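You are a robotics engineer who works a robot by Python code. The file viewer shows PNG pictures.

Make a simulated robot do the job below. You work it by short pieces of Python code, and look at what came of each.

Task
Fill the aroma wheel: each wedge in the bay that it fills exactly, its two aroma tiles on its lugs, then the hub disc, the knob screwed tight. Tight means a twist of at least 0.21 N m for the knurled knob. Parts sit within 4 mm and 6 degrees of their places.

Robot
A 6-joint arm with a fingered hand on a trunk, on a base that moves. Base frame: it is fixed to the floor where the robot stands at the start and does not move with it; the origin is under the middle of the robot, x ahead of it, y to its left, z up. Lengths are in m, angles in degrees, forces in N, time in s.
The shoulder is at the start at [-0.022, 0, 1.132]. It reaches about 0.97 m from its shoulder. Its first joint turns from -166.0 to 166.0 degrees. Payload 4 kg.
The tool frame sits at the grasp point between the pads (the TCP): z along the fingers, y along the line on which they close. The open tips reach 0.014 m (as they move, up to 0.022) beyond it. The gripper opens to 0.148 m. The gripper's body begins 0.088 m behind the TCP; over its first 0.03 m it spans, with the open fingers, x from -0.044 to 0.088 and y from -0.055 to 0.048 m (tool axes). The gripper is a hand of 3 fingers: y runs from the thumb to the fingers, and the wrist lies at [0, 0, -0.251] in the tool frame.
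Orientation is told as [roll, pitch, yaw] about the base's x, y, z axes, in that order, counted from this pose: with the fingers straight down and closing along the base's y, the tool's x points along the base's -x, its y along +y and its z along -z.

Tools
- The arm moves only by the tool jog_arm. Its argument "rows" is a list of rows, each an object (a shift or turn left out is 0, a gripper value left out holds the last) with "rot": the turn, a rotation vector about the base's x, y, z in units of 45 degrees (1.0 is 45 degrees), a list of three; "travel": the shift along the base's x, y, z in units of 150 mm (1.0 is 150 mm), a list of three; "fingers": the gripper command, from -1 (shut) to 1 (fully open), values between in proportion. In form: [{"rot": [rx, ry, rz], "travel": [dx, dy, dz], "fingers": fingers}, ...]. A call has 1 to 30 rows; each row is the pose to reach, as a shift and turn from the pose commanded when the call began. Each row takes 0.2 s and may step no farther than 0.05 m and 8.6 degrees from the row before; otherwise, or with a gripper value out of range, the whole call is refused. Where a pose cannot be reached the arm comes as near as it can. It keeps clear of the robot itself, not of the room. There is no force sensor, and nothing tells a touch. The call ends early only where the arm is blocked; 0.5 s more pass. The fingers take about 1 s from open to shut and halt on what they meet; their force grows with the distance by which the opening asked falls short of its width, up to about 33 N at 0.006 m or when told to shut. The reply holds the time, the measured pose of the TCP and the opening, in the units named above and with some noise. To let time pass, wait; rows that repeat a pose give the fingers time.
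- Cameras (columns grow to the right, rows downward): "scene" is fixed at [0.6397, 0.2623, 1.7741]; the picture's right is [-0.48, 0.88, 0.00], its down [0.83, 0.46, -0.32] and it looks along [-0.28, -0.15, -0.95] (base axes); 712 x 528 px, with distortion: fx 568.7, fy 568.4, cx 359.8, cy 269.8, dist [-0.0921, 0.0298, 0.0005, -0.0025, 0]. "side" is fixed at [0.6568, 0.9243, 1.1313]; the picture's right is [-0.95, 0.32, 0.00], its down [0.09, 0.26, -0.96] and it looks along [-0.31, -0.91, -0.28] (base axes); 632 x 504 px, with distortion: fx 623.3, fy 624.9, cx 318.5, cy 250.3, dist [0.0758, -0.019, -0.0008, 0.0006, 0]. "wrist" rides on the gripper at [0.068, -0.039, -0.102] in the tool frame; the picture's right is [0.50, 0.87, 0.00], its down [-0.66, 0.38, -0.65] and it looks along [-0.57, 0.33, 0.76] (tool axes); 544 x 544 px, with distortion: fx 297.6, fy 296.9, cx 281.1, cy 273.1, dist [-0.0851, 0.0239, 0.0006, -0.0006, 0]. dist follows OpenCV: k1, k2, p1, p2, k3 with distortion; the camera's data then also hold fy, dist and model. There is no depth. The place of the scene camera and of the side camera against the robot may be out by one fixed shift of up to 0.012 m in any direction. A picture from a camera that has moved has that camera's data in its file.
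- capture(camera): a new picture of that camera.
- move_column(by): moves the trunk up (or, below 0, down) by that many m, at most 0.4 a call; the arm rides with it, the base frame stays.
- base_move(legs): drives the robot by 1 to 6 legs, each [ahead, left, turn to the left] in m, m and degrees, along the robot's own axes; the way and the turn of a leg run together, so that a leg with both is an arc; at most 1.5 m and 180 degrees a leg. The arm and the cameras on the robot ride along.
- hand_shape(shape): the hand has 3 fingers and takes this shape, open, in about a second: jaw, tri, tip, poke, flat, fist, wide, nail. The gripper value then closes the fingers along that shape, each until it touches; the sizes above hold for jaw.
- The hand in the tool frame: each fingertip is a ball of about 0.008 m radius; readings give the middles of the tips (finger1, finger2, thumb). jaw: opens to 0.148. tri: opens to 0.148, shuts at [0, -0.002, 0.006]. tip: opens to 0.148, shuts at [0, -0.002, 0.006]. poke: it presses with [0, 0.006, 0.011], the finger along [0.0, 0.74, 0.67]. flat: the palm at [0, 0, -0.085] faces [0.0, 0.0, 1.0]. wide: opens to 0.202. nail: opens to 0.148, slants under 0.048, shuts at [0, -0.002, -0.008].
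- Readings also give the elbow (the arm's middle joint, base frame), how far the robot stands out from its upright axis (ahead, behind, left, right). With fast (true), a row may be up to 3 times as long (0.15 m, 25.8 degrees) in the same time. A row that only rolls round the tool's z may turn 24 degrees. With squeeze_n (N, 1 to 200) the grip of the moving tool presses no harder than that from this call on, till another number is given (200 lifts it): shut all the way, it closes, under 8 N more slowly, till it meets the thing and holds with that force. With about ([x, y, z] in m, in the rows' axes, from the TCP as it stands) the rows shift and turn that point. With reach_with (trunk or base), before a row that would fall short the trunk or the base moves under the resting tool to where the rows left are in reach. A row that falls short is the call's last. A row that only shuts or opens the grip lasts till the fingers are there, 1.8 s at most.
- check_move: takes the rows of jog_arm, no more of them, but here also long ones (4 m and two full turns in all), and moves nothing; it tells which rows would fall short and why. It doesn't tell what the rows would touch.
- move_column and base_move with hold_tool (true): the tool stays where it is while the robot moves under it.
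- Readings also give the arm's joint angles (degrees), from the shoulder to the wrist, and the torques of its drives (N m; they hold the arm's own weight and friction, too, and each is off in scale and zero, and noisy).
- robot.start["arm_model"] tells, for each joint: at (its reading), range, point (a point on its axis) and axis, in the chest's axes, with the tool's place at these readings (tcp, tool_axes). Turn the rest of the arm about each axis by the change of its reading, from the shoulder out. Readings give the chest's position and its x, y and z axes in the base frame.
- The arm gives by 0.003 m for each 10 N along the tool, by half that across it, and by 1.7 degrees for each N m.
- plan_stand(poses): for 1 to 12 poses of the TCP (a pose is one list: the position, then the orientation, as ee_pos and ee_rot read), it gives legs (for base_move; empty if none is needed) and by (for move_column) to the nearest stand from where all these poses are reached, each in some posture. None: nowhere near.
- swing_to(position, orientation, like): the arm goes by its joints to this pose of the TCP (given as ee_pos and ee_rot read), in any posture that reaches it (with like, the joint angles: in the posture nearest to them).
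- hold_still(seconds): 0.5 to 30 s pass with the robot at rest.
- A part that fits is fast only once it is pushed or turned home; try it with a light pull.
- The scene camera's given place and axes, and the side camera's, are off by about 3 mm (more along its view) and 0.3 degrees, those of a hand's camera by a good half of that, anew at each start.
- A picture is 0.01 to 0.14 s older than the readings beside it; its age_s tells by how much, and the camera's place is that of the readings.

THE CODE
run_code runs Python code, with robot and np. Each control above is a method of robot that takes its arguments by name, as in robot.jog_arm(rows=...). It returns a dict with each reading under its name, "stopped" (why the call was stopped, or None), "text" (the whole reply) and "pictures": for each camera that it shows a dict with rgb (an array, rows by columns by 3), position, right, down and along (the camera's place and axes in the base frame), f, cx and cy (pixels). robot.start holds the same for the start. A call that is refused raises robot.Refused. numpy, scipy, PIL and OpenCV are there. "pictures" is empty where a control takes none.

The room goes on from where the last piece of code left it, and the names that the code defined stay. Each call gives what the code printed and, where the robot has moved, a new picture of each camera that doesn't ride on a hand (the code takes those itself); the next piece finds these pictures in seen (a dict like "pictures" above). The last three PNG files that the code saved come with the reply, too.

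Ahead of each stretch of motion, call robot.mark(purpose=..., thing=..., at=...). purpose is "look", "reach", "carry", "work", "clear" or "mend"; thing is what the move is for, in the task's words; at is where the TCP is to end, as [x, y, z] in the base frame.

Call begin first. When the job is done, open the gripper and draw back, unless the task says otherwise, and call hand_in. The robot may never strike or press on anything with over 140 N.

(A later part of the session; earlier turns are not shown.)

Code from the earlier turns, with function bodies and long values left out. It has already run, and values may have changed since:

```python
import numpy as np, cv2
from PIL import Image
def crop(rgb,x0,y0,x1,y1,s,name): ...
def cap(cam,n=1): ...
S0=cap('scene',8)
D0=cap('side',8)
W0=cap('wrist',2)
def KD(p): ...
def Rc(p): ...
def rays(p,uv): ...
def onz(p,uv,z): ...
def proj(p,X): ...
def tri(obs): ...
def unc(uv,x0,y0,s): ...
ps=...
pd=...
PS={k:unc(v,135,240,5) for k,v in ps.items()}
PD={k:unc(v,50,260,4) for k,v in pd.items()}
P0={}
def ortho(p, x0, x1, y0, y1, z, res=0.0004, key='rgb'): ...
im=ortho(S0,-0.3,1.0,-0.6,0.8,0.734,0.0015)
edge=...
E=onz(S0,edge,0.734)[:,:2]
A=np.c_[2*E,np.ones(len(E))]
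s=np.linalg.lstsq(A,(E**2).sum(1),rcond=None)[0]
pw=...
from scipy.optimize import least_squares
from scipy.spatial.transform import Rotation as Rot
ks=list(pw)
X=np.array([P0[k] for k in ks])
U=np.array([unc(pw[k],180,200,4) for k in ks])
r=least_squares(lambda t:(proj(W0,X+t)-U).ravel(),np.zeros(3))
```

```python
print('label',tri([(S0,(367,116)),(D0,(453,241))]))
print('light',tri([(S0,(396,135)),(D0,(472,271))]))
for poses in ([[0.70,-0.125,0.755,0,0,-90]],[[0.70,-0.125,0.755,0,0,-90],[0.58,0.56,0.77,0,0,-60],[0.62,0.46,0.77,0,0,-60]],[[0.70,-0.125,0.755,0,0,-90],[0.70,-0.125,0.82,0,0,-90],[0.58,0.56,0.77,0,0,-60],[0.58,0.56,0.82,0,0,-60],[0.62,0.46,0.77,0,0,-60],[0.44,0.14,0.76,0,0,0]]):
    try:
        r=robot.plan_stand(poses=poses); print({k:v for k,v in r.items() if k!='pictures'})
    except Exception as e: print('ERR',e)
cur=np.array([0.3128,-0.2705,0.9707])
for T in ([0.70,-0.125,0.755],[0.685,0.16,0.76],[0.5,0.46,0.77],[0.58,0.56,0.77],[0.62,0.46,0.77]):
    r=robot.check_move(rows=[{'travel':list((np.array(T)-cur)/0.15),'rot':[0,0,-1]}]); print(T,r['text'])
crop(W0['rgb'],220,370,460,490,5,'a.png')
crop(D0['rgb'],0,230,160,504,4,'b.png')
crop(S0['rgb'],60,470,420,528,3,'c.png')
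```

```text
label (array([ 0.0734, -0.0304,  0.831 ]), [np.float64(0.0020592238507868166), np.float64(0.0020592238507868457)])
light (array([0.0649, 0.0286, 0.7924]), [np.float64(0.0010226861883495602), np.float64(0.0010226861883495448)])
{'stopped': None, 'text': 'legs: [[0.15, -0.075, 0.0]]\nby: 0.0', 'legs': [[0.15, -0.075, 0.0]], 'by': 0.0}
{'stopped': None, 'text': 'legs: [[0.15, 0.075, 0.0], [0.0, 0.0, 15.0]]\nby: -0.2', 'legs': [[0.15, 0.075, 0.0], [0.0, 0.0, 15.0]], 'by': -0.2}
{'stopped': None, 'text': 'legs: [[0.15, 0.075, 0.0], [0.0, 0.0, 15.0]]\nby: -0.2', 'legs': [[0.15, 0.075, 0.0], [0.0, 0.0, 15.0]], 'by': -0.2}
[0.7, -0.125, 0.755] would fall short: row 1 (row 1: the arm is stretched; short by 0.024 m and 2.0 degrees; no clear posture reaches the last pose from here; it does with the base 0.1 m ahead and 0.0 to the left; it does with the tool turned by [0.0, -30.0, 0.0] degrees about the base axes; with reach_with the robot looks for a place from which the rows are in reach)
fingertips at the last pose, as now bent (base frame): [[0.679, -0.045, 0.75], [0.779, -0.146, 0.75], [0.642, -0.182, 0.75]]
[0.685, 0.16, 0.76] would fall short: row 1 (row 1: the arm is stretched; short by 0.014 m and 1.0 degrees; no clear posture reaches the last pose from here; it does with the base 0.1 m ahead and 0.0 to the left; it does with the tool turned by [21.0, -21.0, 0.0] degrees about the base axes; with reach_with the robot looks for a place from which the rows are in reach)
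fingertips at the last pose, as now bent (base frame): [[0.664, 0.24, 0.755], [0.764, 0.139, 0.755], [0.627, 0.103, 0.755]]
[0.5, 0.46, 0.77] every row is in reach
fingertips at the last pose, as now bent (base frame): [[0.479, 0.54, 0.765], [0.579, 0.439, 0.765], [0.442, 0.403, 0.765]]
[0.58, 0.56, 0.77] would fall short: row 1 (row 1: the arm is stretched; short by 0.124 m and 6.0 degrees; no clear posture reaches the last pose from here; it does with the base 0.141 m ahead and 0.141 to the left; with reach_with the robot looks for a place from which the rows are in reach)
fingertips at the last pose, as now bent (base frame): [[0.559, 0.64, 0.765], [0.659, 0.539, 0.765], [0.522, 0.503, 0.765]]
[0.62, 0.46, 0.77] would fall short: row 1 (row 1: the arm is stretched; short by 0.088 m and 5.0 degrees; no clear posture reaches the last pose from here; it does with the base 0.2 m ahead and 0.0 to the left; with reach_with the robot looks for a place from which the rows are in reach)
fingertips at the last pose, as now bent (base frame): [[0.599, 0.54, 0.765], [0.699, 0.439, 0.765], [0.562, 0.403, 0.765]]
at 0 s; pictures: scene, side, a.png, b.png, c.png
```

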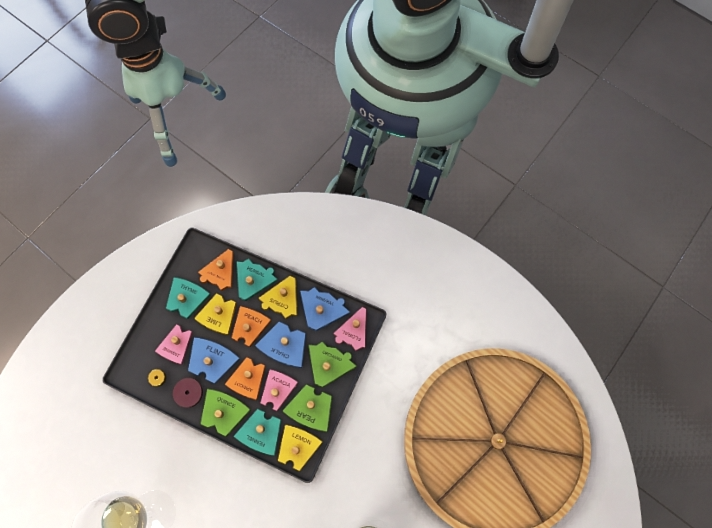

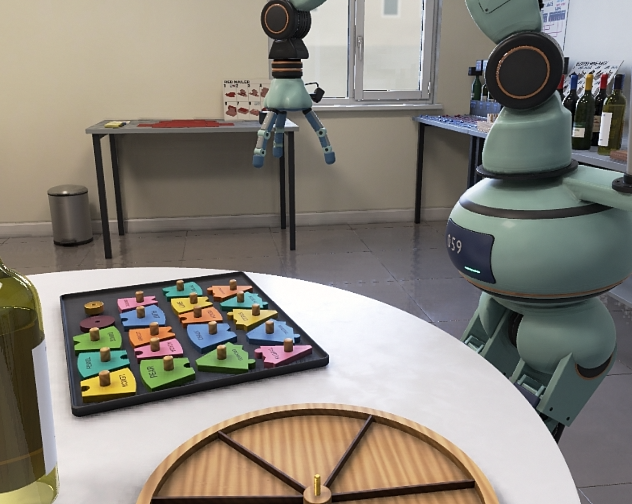

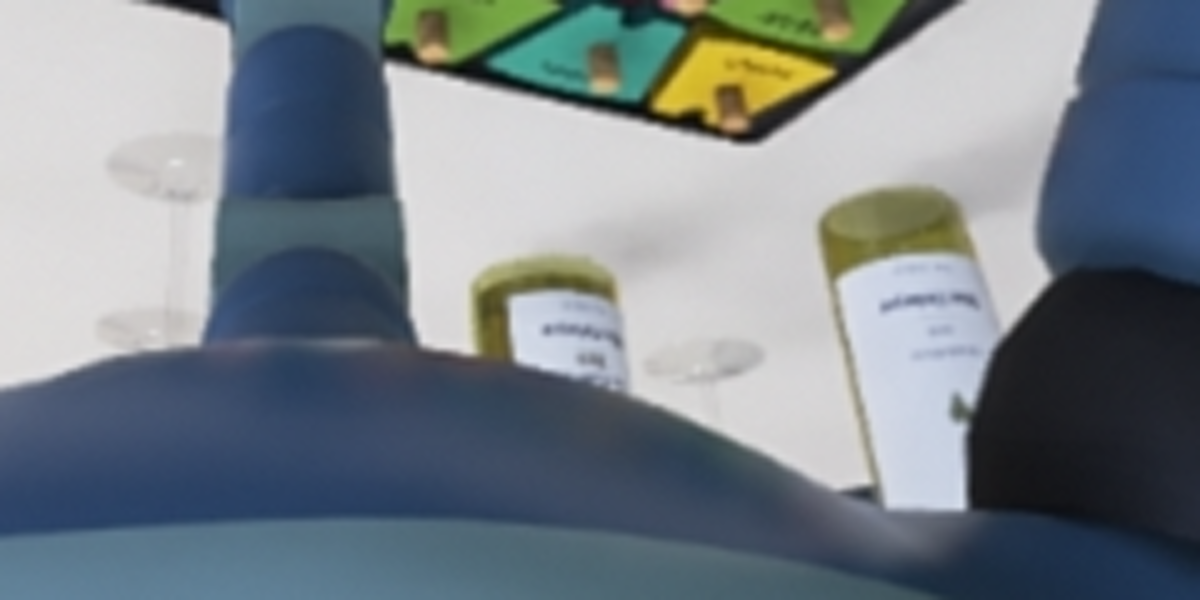

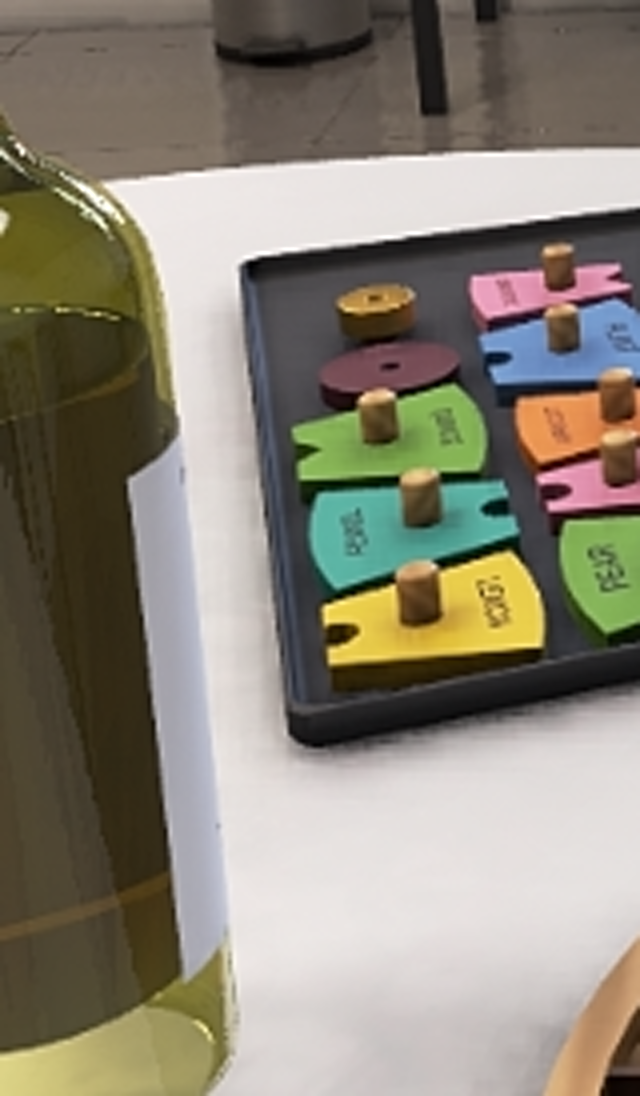

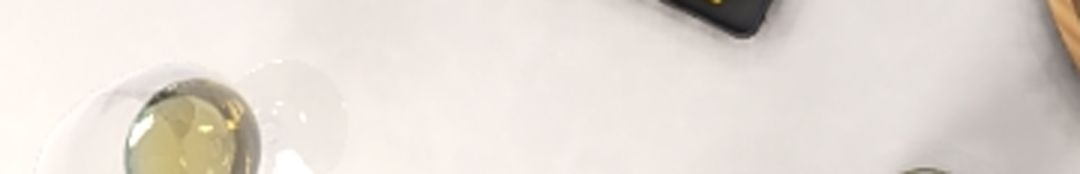

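```python
print('bottle1',onz(W0,unc((890,215),220,370,5),0.737),'bottle2',onz(W0,unc((545,282),220,370,5),0.737),'glass',onz(W0,unc((175,165),220,370,5),0.737),onz(W0,unc((705,358),220,370,5),0.737))
print('bottle edge scene',onz(S0,(368,526),0.736))
FAM={'floral':('acacia','jasmine',44),'stone':('peach','apricot',51),'citrus':('lemon','lime',57),'herbal':('fennel','thyme',64),'orchard':('pear','quince',69),'mineral':('flint','chalk',75)} # (round notch, V notch, angle)
KIND={};FOF={}
for w,(a,b,_) in FAM.items():
    KIND[w]='W';KIND[a]='R';KIND[b]='V';FOF[w]=FOF[a]=FOF[b]=w
ZT=0.7463
res=0.0002; X0,Y0=0.38,-0.23
O=ortho(S0,X0,0.75,Y0,0.22,ZT,res,key='f32')
from scipy import ndimage as ndi
CONT={}
vis=np.clip(O,0,255).astype(np.uint8).copy()
for k in KIND:
    c=((P0[k][:2]-[X0,Y0])/res)
    ii,jj=np.mgrid[:O.shape[0],:O.shape[1]]
    rr=np.hypot(ii-c[0],jj-c[1])*res
    col=np.median(O[(rr>0.012)&(rr<0.017)],axis=0)
    bg=np.array([58,54,56.])
    d=col-bg; t=((O-bg)@d)/(d@d); perp=np.linalg.norm(O-bg-t[...,None]*d,axis=2)
    m=((t>0.55)&(perp<45))|(rr<0.012)
    m=ndi.binary_opening(m,iterations=2)
    lab,n=ndi.label(m); m=ndi.binary_fill_holes(lab==lab[int(c[0]),int(c[1])])
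    cs,_=cv2.findContours(m.astype(np.uint8),cv2.RETR_EXTERNAL,cv2.CHAIN_APPROX_NONE)
    cc=max(cs,key=len)[:,0,:]
    CONT[k]=np.c_[X0+cc[:,1]*res,Y0+cc[:,0]*res]
    cv2.drawContours(vis,[cc],-1,(255,255,255),2)
Image.fromarray(cv2.resize(vis,None,fx=0.55,fy=0.55,interpolation=cv2.INTER_AREA)).save('a.png')
```

```text
bottle1 [[0.7679 0.3481 0.737 ]] bottle2 [[0.9248 0.2364 0.737 ]] glass [[ 0.8973 -0.0093  0.737 ]] [[0.9749 0.3972 0.737 ]]
bottle edge scene [[0.7269 0.3266 0.736 ]]
at 0 s; pictures: a.png
```

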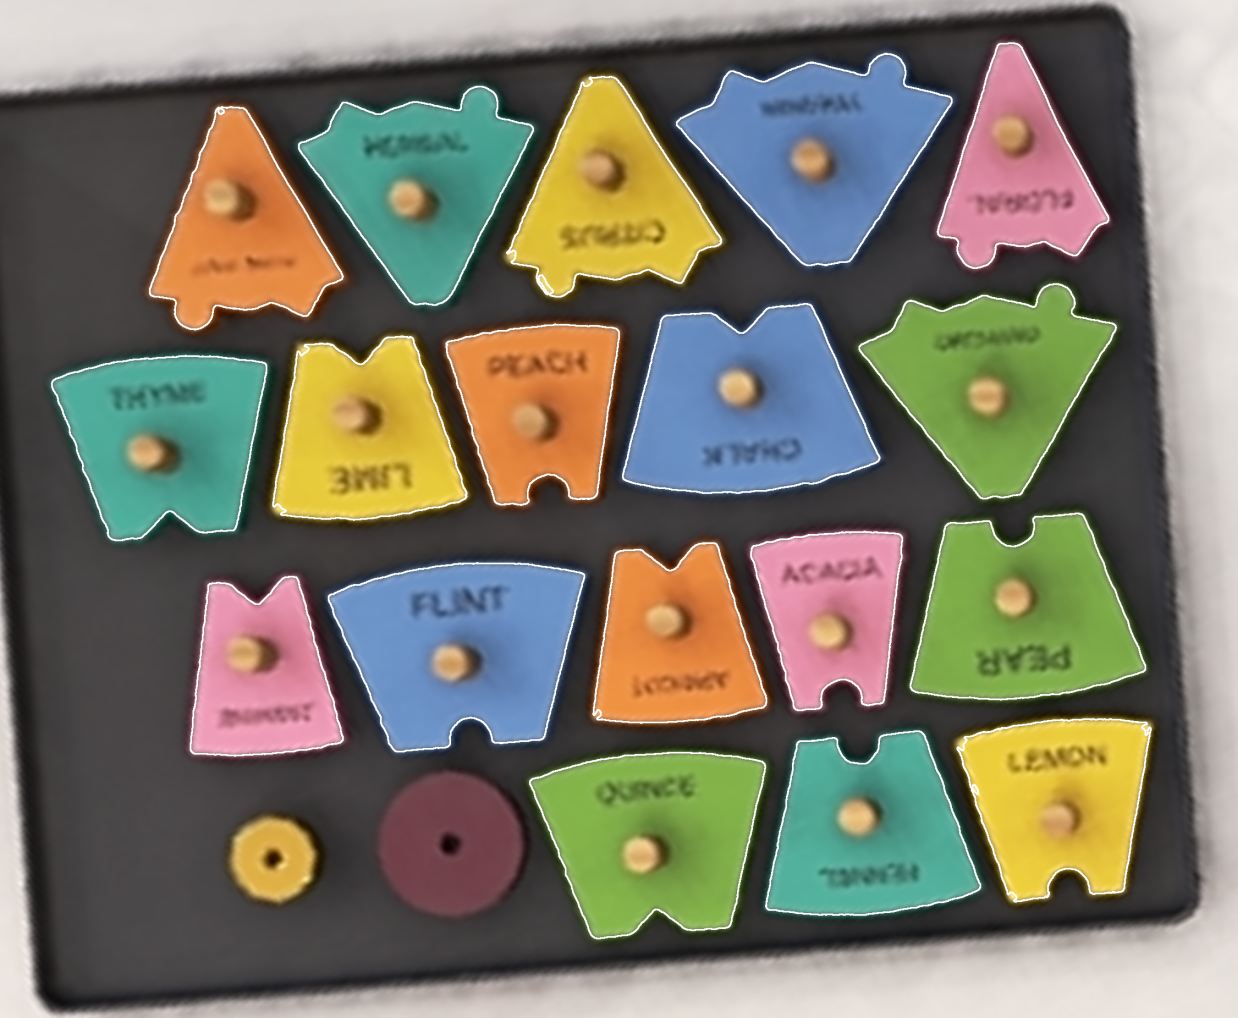

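```python
def R2(a): c,s=np.cos(a),np.sin(a); return np.array([[c,-s],[s,c]])
def samp(img,uv):
    uv=np.asarray(uv,np.float32); sh=uv.shape[:-1]; uv=uv.reshape(-1,2)
    n=len(uv); pad=(-n)%1000; uv=np.r_[uv,np.zeros((pad,2),np.float32)].reshape(-1,1000,2)
    o=cv2.remap(img,uv[...,0].copy(),uv[...,1].copy(),cv2.INTER_LINEAR,borderMode=cv2.BORDER_CONSTANT,borderValue=(np.nan,)*3)
    return o.reshape(-1,img.shape[2])[:n].reshape(sh+(img.shape[2],))
# wheel in scene: outer rim circle + ribs
C=np.array([0.4958,0.4587]); ZW=0.7553
def edge_r(p,C,z,angs,r0,r1,fn):
    rs=np.arange(r0,r1,0.0001); out=[]
    for a in angs:
        X=np.c_[C[0]+rs*np.cos(a),C[1]+rs*np.sin(a),np.full(len(rs),z)]
        v=samp(p['f32'],proj(p,X))
        if np.isnan(v).any(): continue
        g=np.gradient(ndi.gaussian_filter1d(fn(v),6)); i=np.argmax(g); out.append(X[i,:2])
    return np.array(out)
def circ(E):
    A=np.c_[2*E,np.ones(len(E))]; s=np.linalg.lstsq(A,(E**2).sum(1),rcond=None)[0]; r=np.sqrt(s[2]+s[0]**2+s[1]**2)
    return s[:2],r,np.std(np.linalg.norm(E-s[:2],axis=1)-r)
print('outer',circ(edge_r(S0,C,ZW,np.radians(np.arange(0,360,2)),0.158,0.170,lambda v:v[:,2]-v[:,0])))
print('inner',circ(edge_r(S0,C,ZW,np.radians(np.arange(0,360,2)),0.146,0.156,lambda v:v[:,0])))
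lines=[]
for a0 in [171.2,107.2,55.8,-18.8,-62.6,-132.0]:
    a=np.radians(a0); d=np.array([np.cos(a),np.sin(a)]); n=np.array([-d[1],d[0]]); ts=np.arange(-0.006,0.006,0.0001); pts=[]
    for r in np.arange(0.025,0.142,0.002):
        X=C+d*r+ts[:,None]*n; v=samp(S0['f32'],proj(S0,np.c_[X,np.full(len(X),ZW-0.001)]))[:,0]
        w=np.clip((v.min()+v.max())/2-v,0,None); pts.append((r,(w*ts).sum()/w.sum(),(w>0).sum()*0.0001))
    pts=np.array(pts); k,b=np.polyfit(pts[:,0],pts[:,1],1); print(a0,'ang',round(a0+np.degrees(k),2),'off',round(b*1000,2),'w',pts[:,2].mean())
def outline(kind,A,q,step=0.001):
    # piece frame: origin wheel centre, +u along the piece's own axis
    if kind=='W':
        h=A/2; g=q['g']; c=q['c1']; 
        def side_pt(u): return u*np.tan(h)-g/np.cos(h)
        r0=q['r0']; Rm=R2(-A/4); Rp=R2(A/4)
        e=c*np.tan(A/4)-g/np.cos(A/4)
        P=[(r0,-side_pt(r0)),Rm@[c,-e]]
        lr=q['lr']; lc=q['lc']
        P.append(Rm@[c,-lr])
        for t in np.linspace(-np.pi/2,np.pi/2,9): P.append(Rm@[c+lc+lr*np.cos(t),lr*np.sin(t)])
        P+= [Rm@[c,lr],(c/np.cos(A/4),0),Rp@[c,-q['vw']],Rp@[c+q['vh'],0],Rp@[c,q['vw']],Rp@[c,e],(r0,side_pt(r0))]
    else:
        h=A/4; c=q['c2']; r2=q['r2']
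        gm,gp=(q['gt'],q['g2']) if kind=='R' else (q['g2'],q['gt'])
        P=[(c,-(c*np.tan(h)-gm/np.cos(h)))]
        for t in np.linspace(-h+np.arcsin(gm/r2),h-np.arcsin(gp/r2),12): P.append((r2*np.cos(t),r2*np.sin(t)))
        P.append((c,c*np.tan(h)-gp/np.cos(h)))
        if kind=='R':
            nr=q['nr']; P.append((c,nr))
            for t in np.linspace(np.pi/2,-np.pi/2,9): P.append((c+q['nc']+nr*np.cos(t),nr*np.sin(t)))
            P.append((c,-nr))
        else: P+=[(c,q['nw']),(c+q['nh'],0),(c,-q['nw'])]
    return np.array([np.array(x,float) for x in P])
def sdist(P,X):
    a=P; b=np.roll(P,-1,0); d=b-a; L=(d**2).sum(1)+1e-18
    t=np.clip(((X[:,None]-a)*d).sum(2)/L,0,1); v=X[:,None]-a-t[...,None]*d
    D=np.linalg.norm(v,axis=2); i=D.argmin(1); j=np.arange(len(X))
    s=np.sign(d[i,1]*v[j,i,0]-d[i,0]*v[j,i,1])
    return D[j,i]*s
TH0={'stone':5,'herbal':185,'citrus':5,'mineral':185,'floral':5,'orchard':185,'thyme':185,'lime':5,'peach':185,'chalk':5,'jasmine':5,'flint':185,'apricot':5,'acacia':185,'pear':5,'quince':185,'fennel':5,'lemon':185}
q0=dict(g=0.003,c1=0.083,r0=0.016,lr=0.006,lc=0.004,vw=0.009,vh=0.009,c2=0.085,r2=0.149,gt=0.003,g2=0.001,nr=0.007,nc=0.003,nw=0.009,nh=0.009)
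FIT={}
for k in KIND:
    kind=KIND[k]; A=np.radians(FAM[FOF[k]][2]); X=CONT[k][::4]
    names=['g','c1','r0','lr','lc','vw','vh'] if kind=='W' else (['c2','r2','nr','nc'] if kind=='R' else ['c2','r2','nw','nh'])
    rp=0.052 if kind=='W' else 0.11
    th=np.radians(TH0[k]); o=P0[k][:2]-R2(th)@[rp,0]
    def f(x):
        q=dict(q0); q.update(zip(names,x[4:]))
        if kind=='W': q['g']=0.003
        return sdist(outline(kind,x[3],q),(X-x[:2])@R2(x[2]))
    r=least_squares(f,np.r_[o,th,A,[q0[n] for n in names]],loss='soft_l1',f_scale=0.0003,x_scale=np.r_[.001,.001,.01,.01,[.001]*len(names)])
    FIT[k]=r.x
    print(k,'th %.2f A %.2f'%tuple(np.degrees(r.x[2:4])),dict(zip(names,np.round(r.x[4:]*1000,1).tolist())),'peg',np.round((P0[k][:2]-r.x[:2])@R2(r.x[2])*1000,1),'rms %.2f'%(r.fun.std()*1000))
```

```text
outer (array([0.4962, 0.4584]), np.float64(0.16368113952031074), np.float64(0.0003272225218733558))
inner (array([0.4958, 0.4584]), np.float64(0.15121089457098574), np.float64(0.00028146620971050603))
171.2 ang 170.24 off 0.99 w 0.005222033898305083
107.2 ang 107.13 off -0.29 w 0.005030508474576271
55.8 ang 56.25 off -1.04 w 0.0056627118644067805
-18.8 ang -18.8 off -0.66 w 0.004652542372881355
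-62.6 ang -63.7 off 0.59 w 0.00518135593220339
-132.0 ang -132.62 off 1.24 w 0.00525084745762712
floral th 4.57 A 44.47 {'g': 11.3, 'c1': 89.4, 'r0': 17.2, 'lr': 7.0, 'lc': 3.0, 'vw': 10.4, 'vh': 8.8} peg [53.9  0.1] rms 0.25
acacia th 184.61 A 44.74 {'c2': 91.5, 'r2': 154.7, 'nr': 7.5, 'nc': 2.5} peg [117.9  -0.8] rms 0.16
jasmine th 4.76 A 45.02 {'c2': 91.0, 'r2': 154.4, 'nw': 10.4, 'nh': 9.6} peg [118.7   0.8] rms 0.16
stone th 4.79 A 50.76 {'g': -63.0, 'c1': 88.6, 'r0': 17.1, 'lr': 6.9, 'lc': 3.0, 'vw': 10.0, 'vh': 9.1} peg [53.   0.5] rms 0.29
peach th 184.66 A 51.26 {'c2': 89.2, 'r2': 152.9, 'nr': 7.7, 'nc': 2.1} peg [116.   -1.2] rms 0.17
apricot th 4.88 A 51.02 {'c2': 90.0, 'r2': 153.6, 'nw': 10.2, 'nh': 9.4} peg [118.    0.6] rms 0.30
citrus th 4.82 A 56.17 {'g': 18.9, 'c1': 88.2, 'r0': 17.2, 'lr': 6.8, 'lc': 2.4, 'vw': 10.0, 'vh': 9.0} peg [53.9  1.1] rms 0.56
lemon th 184.65 A 56.65 {'c2': 89.7, 'r2': 153.7, 'nr': 7.5, 'nc': 2.5} peg [117.7  -0. ] rms 0.44
lime th 4.81 A 57.01 {'c2': 89.2, 'r2': 153.6, 'nw': 10.1, 'nh': 9.2} peg [118.4   1.9] rms 0.42
herbal th 184.68 A 62.32 {'g': 29.4, 'c1': 86.8, 'r0': 16.4, 'lr': 6.6, 'lc': 3.6, 'vw': 10.4, 'vh': 9.0} peg [51.  -0.8] rms 0.19
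fennel th 4.66 A 62.96 {'c2': 88.2, 'r2': 152.7, 'nr': 7.6, 'nc': 2.4} peg [117.    0.7] rms 0.16
thyme th 184.84 A 62.90 {'c2': 88.2, 'r2': 153.2, 'nw': 10.6, 'nh': 9.3} peg [116.6  -1.1] rms 0.16
orchard th 184.73 A 68.54 {'g': -17.2, 'c1': 85.8, 'r0': 16.3, 'lr': 6.8, 'lc': 3.2, 'vw': 10.3, 'vh': 8.8} peg [50.9 -0.4] rms 0.21
pear th 4.68 A 69.15 {'c2': 87.1, 'r2': 152.3, 'nr': 7.7, 'nc': 2.3} peg [116.8  -0. ] rms 0.16
quince th 184.71 A 68.55 {'c2': 88.1, 'r2': 153.4, 'nw': 10.5, 'nh': 9.1} peg [117.1  -0.6] rms 0.16
mineral th 184.75 A 74.40 {'g': 77.4, 'c1': 85.1, 'r0': 16.2, 'lr': 6.6, 'lc': 3.3, 'vw': 10.0, 'vh': 9.1} peg [50.6 -0.5] rms 0.19
flint th 184.62 A 74.87 {'c2': 86.5, 'r2': 152.5, 'nr': 7.6, 'nc': 2.4} peg [116.   -0.4] rms 0.15
chalk th 4.78 A 75.70 {'c2': 85.3, 'r2': 151.4, 'nw': 10.5, 'nh': 9.2} peg [115.8   0.5] rms 0.16
at 0 s; pictures: none, as the robot has not moved
```

```python
LOG=[]
def show(r):
    print({k:r[k] for k in ['stopped','time','ee_pos','ee_rot','grip_width','joint angles','joint torques'] if k in r})
robot.mark(purpose='reach',thing='stone fruit wedge',at=[0.398,-0.16,0.972])
r=robot.base_move(legs=[[0.085,0.11,0]]); print(r['text']); LOG.append(r)
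W1=cap('wrist',2); Image.fromarray(cv2.resize(W1['rgb'],None,fx=2,fy=2,interpolation=cv2.INTER_CUBIC)).save('a.png')
print({k:W1[k] for k in ['position','right','down','along']})
for i in range(3):
    p=robot.capture(camera='wrist')['pictures']['wrist']; print(p['position'],p['right'],p['along'])
```

```text
time: 1.9
ee_pos: [0.3974, -0.1598, 0.9719]
ee_rot: [0.0, 0.0, -0.1]
grip_width: 0.1481
shape: jaw
fingertips: [[0.0718, 0.0416, 0.0058], [-0.0709, 0.0413, 0.006], [0.0004, -0.0822, 0.0064]]
joint angles: [40.0, 17.1, 0.0, 117.4, 7.1, 40.1, -135.2]
joint torques: [0.19, -14.13, 0.68, -5.27, -0.25, -0.01, -0.03]
elbow: [0.2154, 0.015, 1.4622]
trunk travel left (down, up): [-0.281, 0.036]
robot x, y, heading: [0.0861, 0.1071, 0.1]
stands out: [0.396, 0.273, 0.336, 0.36]
chest position: [0.0329, 0.109, 1.1357]
chest axes: [[0.9921, -0.0001, -0.1254], [0.0, 1.0, -0.0003], [0.1254, 0.0003, 0.9921]]
{'position': array([ 0.3303, -0.1997,  1.0737]), 'right': array([-0.5001,  0.866 , -0.0016]), 'down': array([0.6546, 0.3793, 0.6539]), 'along': array([ 0.567 ,  0.326 , -0.7565])}
[ 0.3303 -0.1997  1.0737] [-0.5001  0.866  -0.0016] [ 0.567   0.326  -0.7565]
[ 0.3303 -0.1997  1.0737] [-0.5001  0.866  -0.0016] [ 0.567   0.326  -0.7565]
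[ 0.3303 -0.1997  1.0737] [-0.5001  0.866  -0.0016] [ 0.567   0.326  -0.7565]
at 2 s; pictures: scene, side, a.png
```

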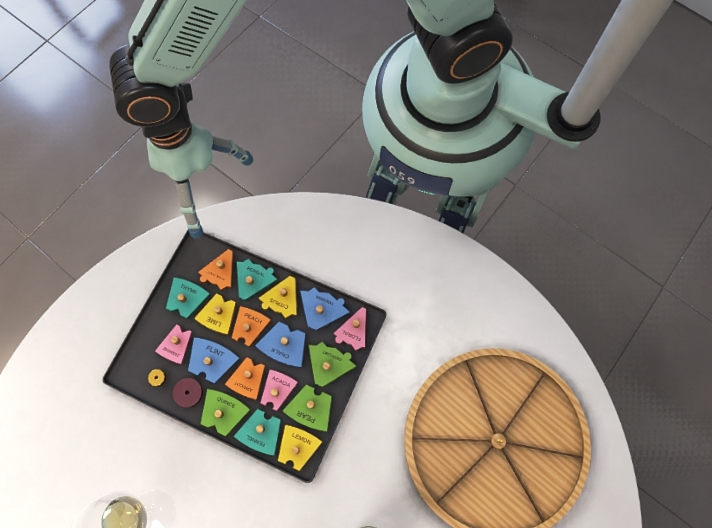

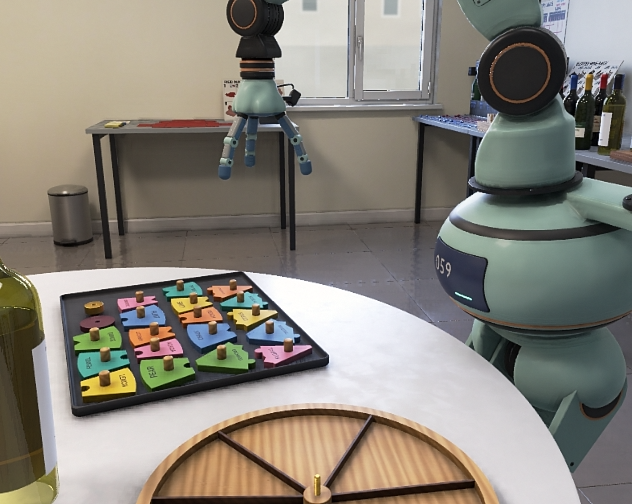

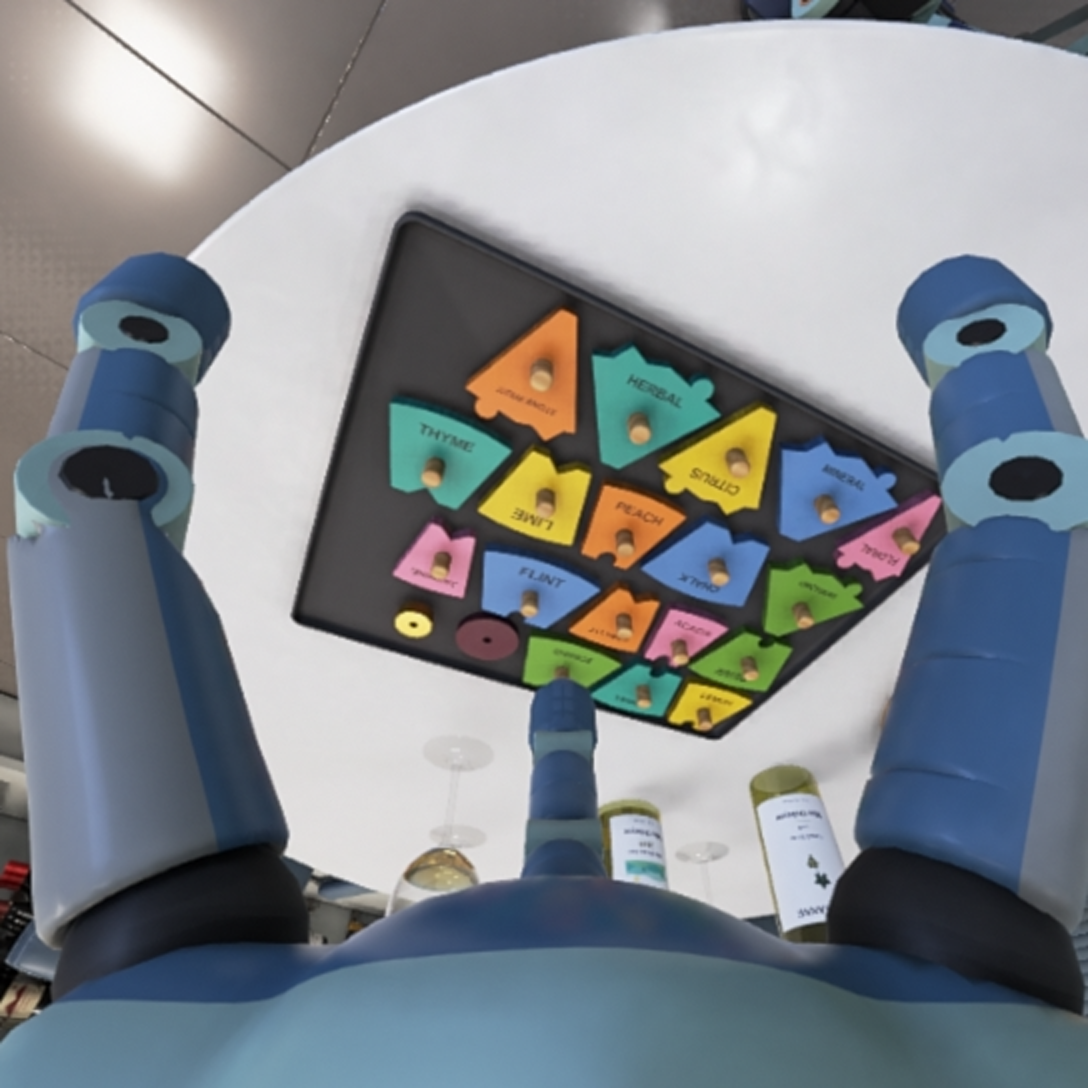

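```python
CMD=np.array([0.3978,-0.1600,0.9718,0.0]); FING=1.0
def fv(w): return float(np.clip(-1+2*w/0.148,-1,1))
KY=0.045/8.0
def dense(wps,blend):
    W=[np.array(w,float) for w in wps]; pts=[W[0]]
    def seg(a,b):
        n=max(2,int(np.linalg.norm((b-a)[:4]*[1,1,1,KY])/0.0005)); return [a+(b-a)*t for t in np.linspace(0,1,n)[1:]]
    cur=W[0]
    for i in range(1,len(W)-1):
        bl=blend[i-1] if hasattr(blend,'__len__') else (blend,blend)
        a,b,c=W[i-1],W[i],W[i+1]
        la=np.linalg.norm((b-a)[:4]*[1,1,1,KY]); lc=np.linalg.norm((c-b)[:4]*[1,1,1,KY])
        s=b+(a-b)*min(bl[0]/la,1 if i==1 else 0.5); e=b+(c-b)*min(bl[1]/lc,1 if i==len(W)-2 else 0.5)
        pts+=seg(cur,s); pts+=[(1-t)**2*s+2*t*(1-t)*b+t*t*e for t in np.linspace(0,1,200)[1:]]; cur=e
    pts+=seg(cur,W[-1]); P=np.array(pts)
    keep=np.r_[True,np.linalg.norm(np.diff(P[:,:4],axis=0)*[1,1,1,KY],axis=1)>1e-9]
    return P[keep]
def timed(P,vmax=0.047,a0=0.014,a1=0.011,v0=0.002,v1=0.001):
    d=np.diff(P[:,:4],axis=0); dp=np.linalg.norm(d[:,:3],axis=1); dy=np.abs(d[:,3])*KY; ds=np.hypot(dp,dy)
    s=np.r_[0,np.cumsum(ds)]; sm=(s[1:]+s[:-1])/2
    v=np.minimum(vmax*ds/np.maximum(dp,1e-12),8.3*KY*ds/np.maximum(dy,1e-12))
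    v=np.minimum(v,np.minimum(np.sqrt(v0**2+2*a0*sm),np.sqrt(v1**2+2*a1*(s[-1]-sm))))
    t=np.r_[0,np.cumsum(ds/v)]; n=max(1,int(np.ceil(t[-1]-0.15)))
    while True:
        ts=np.linspace(0,t[-1],n+1)
        Q=np.c_[[np.interp(ts,t,P[:,j]) for j in range(P.shape[1])]].T
        dd=np.diff(Q,axis=0)
        if np.linalg.norm(dd[:,:3],axis=1).max()<0.0495 and np.abs(dd[:,3]).max()<8.55: return Q[1:]
        n+=1
def torows(Q):
    rows=[]
    for q in Q:
        rows.append({'travel':[float(x) for x in (q[:3]-CMD[:3])/0.15],'rot':[0.,0.,float((q[3]-CMD[3])/45)],'fingers':float(np.clip(q[4],-1,1))})
    return rows
def run(Q,quiet=False,**kw):
    global CMD,FING,LAST
    Q=np.array(Q,float); assert len(Q)<=30,len(Q)
    r=robot.jog_arm(rows=torows(Q),**kw)
    CMD=Q[-1,:4].copy(); FING=Q[-1,4]; LAST=r; r['cmd']=CMD.copy(); LOG.append({k:v for k,v in r.items() if k!='pictures'})
    if not quiet: print('rows',len(Q),'t',r['time'],'cmd',CMD,'err mm',np.round((np.array(r['ee_pos'])-CMD[:3])*1000,1),'rot',r['ee_rot'],'w',r['grip_width'],'stop',r['stopped'])
    if r['stopped']: print(r['text']); raise RuntimeError('stopped')
    return r
def here(): return np.r_[CMD,FING]
PICS=[]
def wpic(tag,n=3):
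    p=cap('wrist',n); p['tag']=tag; p['cmd']=CMD.copy(); p['read']={k:v for k,v in LAST.items() if k!='pictures'}; PICS.append(p); return p
def big(p,name,s=2): Image.fromarray(cv2.resize(p['rgb'],None,fx=s,fy=s,interpolation=cv2.INTER_CUBIC)).save(name)
SH=np.array([0.0075,0.0028,0.0019])
g=P0['stone']+SH
Q=timed(dense([here(),[g[0],g[1],0.86,-35,fv(0.026)],[g[0],g[1],0.805,-35,fv(0.026)]],0.05))
print(Q)
robot.mark(purpose='reach',thing='stone fruit wedge',at=[float(g[0]),float(g[1]),0.769])
r=run(Q); print(r['text'])
W2=wpic('hover stone'); big(W2,'a.png')
D=cap('side',3); crop(D['rgb'],150,170,330,320,6,'b.png')
```

```text
[[  0.4     -0.1593   0.968   -1.1977   0.9436]
 [  0.4055  -0.1576   0.9584  -4.1856   0.8028]
 [  0.4144  -0.1548   0.9432  -8.9672   0.5776]
 [  0.4265  -0.151    0.9222 -15.5425   0.2679]
 [  0.4406  -0.1466   0.8978 -23.1644  -0.0911]
 [  0.4525  -0.1429   0.8761 -29.6195  -0.3952]
 [  0.4595  -0.1407   0.8504 -33.4391  -0.5751]
 [  0.462   -0.1399   0.8266 -34.7744  -0.638 ]
 [  0.4624  -0.1398   0.8111 -34.999   -0.6486]
 [  0.4624  -0.1398   0.805  -35.      -0.6486]]
rows 10 t 4.4 cmd [  0.4624  -0.1398   0.805  -35.    ] err mm [-0.6 -0.1 -1. ] rot [0.0, 0.3, -35.2] w 0.031 stop None
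time: 4.4
ee_pos: [0.4618, -0.1399, 0.804]
ee_rot: [0.0, 0.3, -35.2]
grip_width: 0.031
shape: jaw
fingertips: [[0.0107, 0.0051, 0.002], [-0.0109, 0.0055, 0.0021], [0.0008, -0.0211, 0.0032]]
joint angles: [31.5, 41.4, 0.0, 109.4, 9.3, 23.6, -94.8]
joint torques: [1.1, -18.97, 0.48, -3.06, -0.08, -0.02, -0.08]
elbow: [0.3278, -0.0346, 1.3574]
joints allow a turn about the tool's z of: [260.0, -70.0]
trunk travel left (down, up): [-0.281, 0.036]
robot x, y, heading: [0.0863, 0.1073, 0.1]
stands out: [0.438, 0.273, 0.336, 0.31]
chest position: [0.0329, 0.109, 1.1357]
chest axes: [[0.9921, 0.0, -0.1251], [0.0, 1.0, 0.0], [0.1251, 0.0, 0.9921]]
at 4 s; pictures: scene, side, a.png, b.png
```

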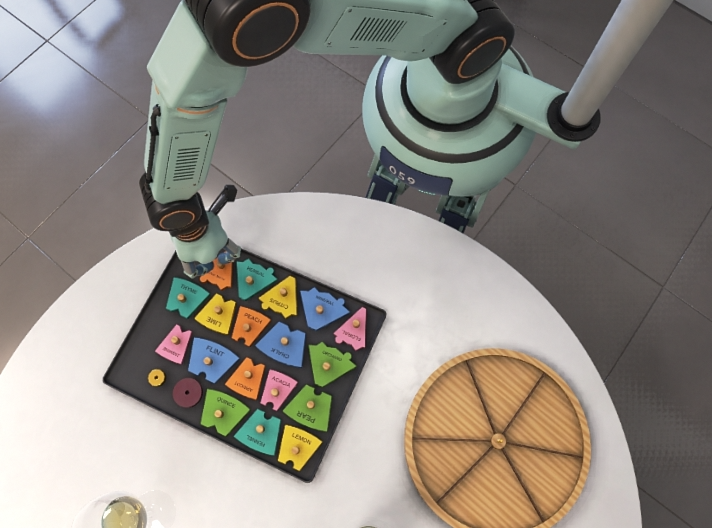

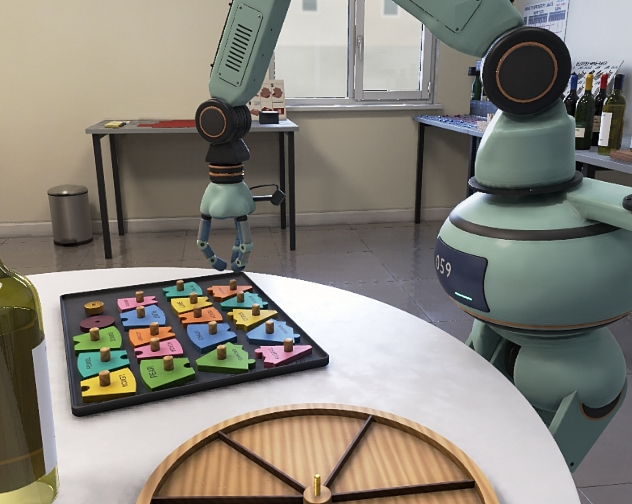

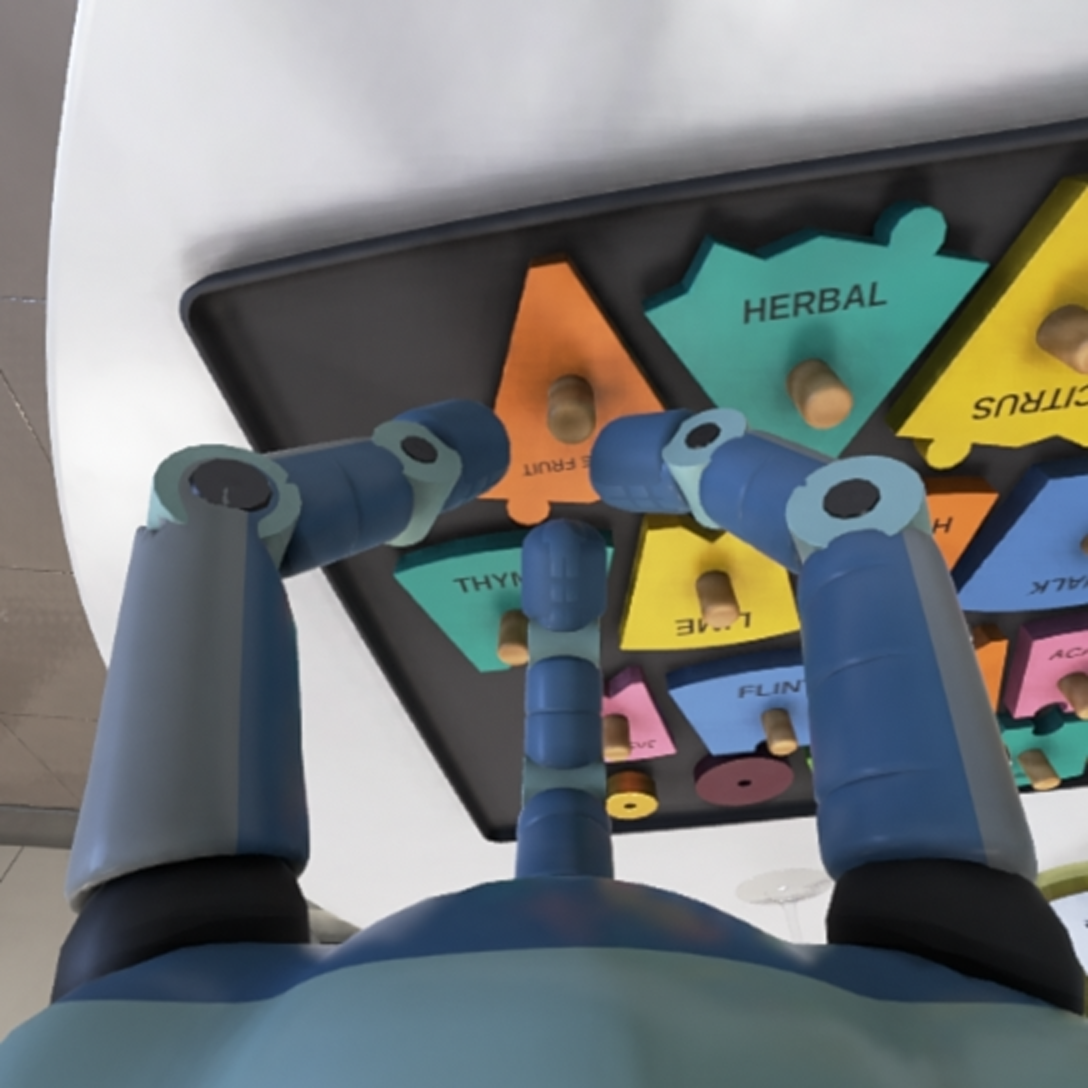

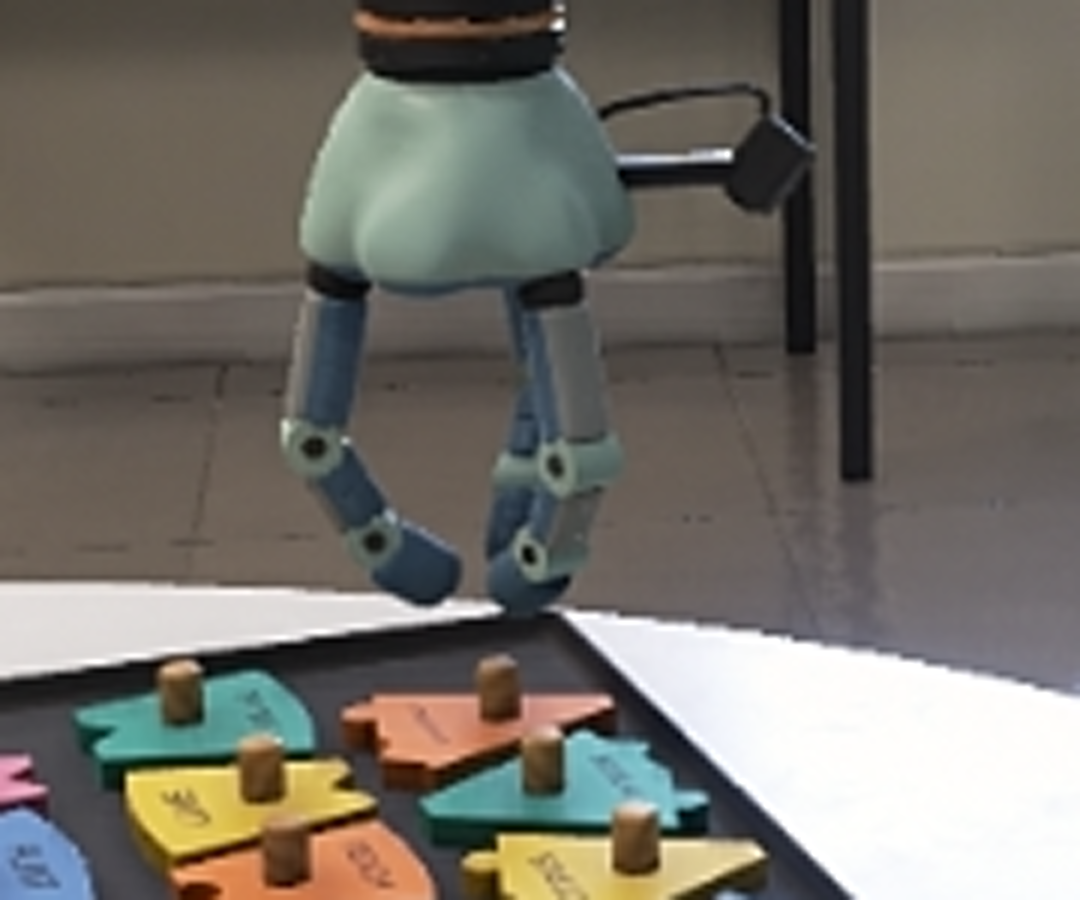

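```python
r=robot.check_move(rows=[{'travel':[0,0,0]}]); print(r['text'])
print({k:W2[k] for k in ['position','right','down','along']})
def Rtool(rpy):
    return Rot.from_euler('xyz',rpy,degrees=True).as_matrix()@np.diag([-1,1,-1.])
for p,rd in [(W0,robot.start),(W1,LOG[0]),(W2,LOG[1])]:
    R=Rtool(rd['ee_rot']); print('cam in tool',R.T@(p['position']-np.array(rd['ee_pos'])),(Rc(p)@R).ravel())
R=Rtool(LAST['ee_rot']); T=np.array(LAST['ee_pos'])
im=cv2.resize(W2['rgb'],None,fx=2,fy=2,interpolation=cv2.INTER_CUBIC)
for t in LAST['fingertips']+[[0,0,0]]:
    X=T+R@np.array(t); uv=proj(W2,X)[0]; d=(X-W2['position'])@W2['along']
    cv2.circle(im,tuple(int(round(v)) for v in uv*2+0.5),int(2*297*0.008/d) if any(t) else 3,(255,255,255),1)
def pose_pts(P,o,th,z): 
    Q=P@R2(th).T+o; return np.c_[Q,np.full(len(Q),z)]
def qfit(k):
    kind=KIND[k]; names=['g','c1','r0','lr','lc','vw','vh'] if kind=='W' else (['c2','r2','nr','nc'] if kind=='R' else ['c2','r2','nw','nh'])
    q=dict(q0); q.update(zip(names,FIT[k][4:])); q['g']=0.003; return q
for k in KIND:
    x=FIT[k]; X=pose_pts(outline(KIND[k],x[3],qfit(k)),x[:2],x[2],ZT)+SH
    cv2.polylines(im,[np.round((proj(W2,X)*2+0.5)*16).astype(np.int32)],True,(255,255,255),1,cv2.LINE_AA,4)
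Image.fromarray(im).save('a.png')
```

```text
every row is in reach
fingertips at the last pose, as now bent (base frame): [[0.456, -0.129, 0.803], [0.475, -0.142, 0.803], [0.451, -0.157, 0.802]]
{'position': array([ 0.3854, -0.1335,  0.9061]), 'right': array([0.0878, 0.9961, 0.001 ]), 'down': array([ 0.7571, -0.0674,  0.6498]), 'along': array([ 0.6474, -0.0563, -0.76  ])}
cam in tool [ 0.0659 -0.0394 -0.1035] [ 0.502   0.8649  0.0006 -0.6544  0.3803 -0.6536 -0.5655  0.3277  0.7569]
cam in tool [ 0.067  -0.04   -0.1018] [ 0.5016  0.8651  0.0016 -0.6539  0.3804 -0.654  -0.5664  0.327   0.7565]
cam in tool [ 0.0667 -0.0388 -0.1018] [ 0.5025  0.8646  0.0016 -0.6541  0.3813 -0.6533 -0.5654  0.3272  0.7571]
at 4 s; pictures: scene, side, a.png
```

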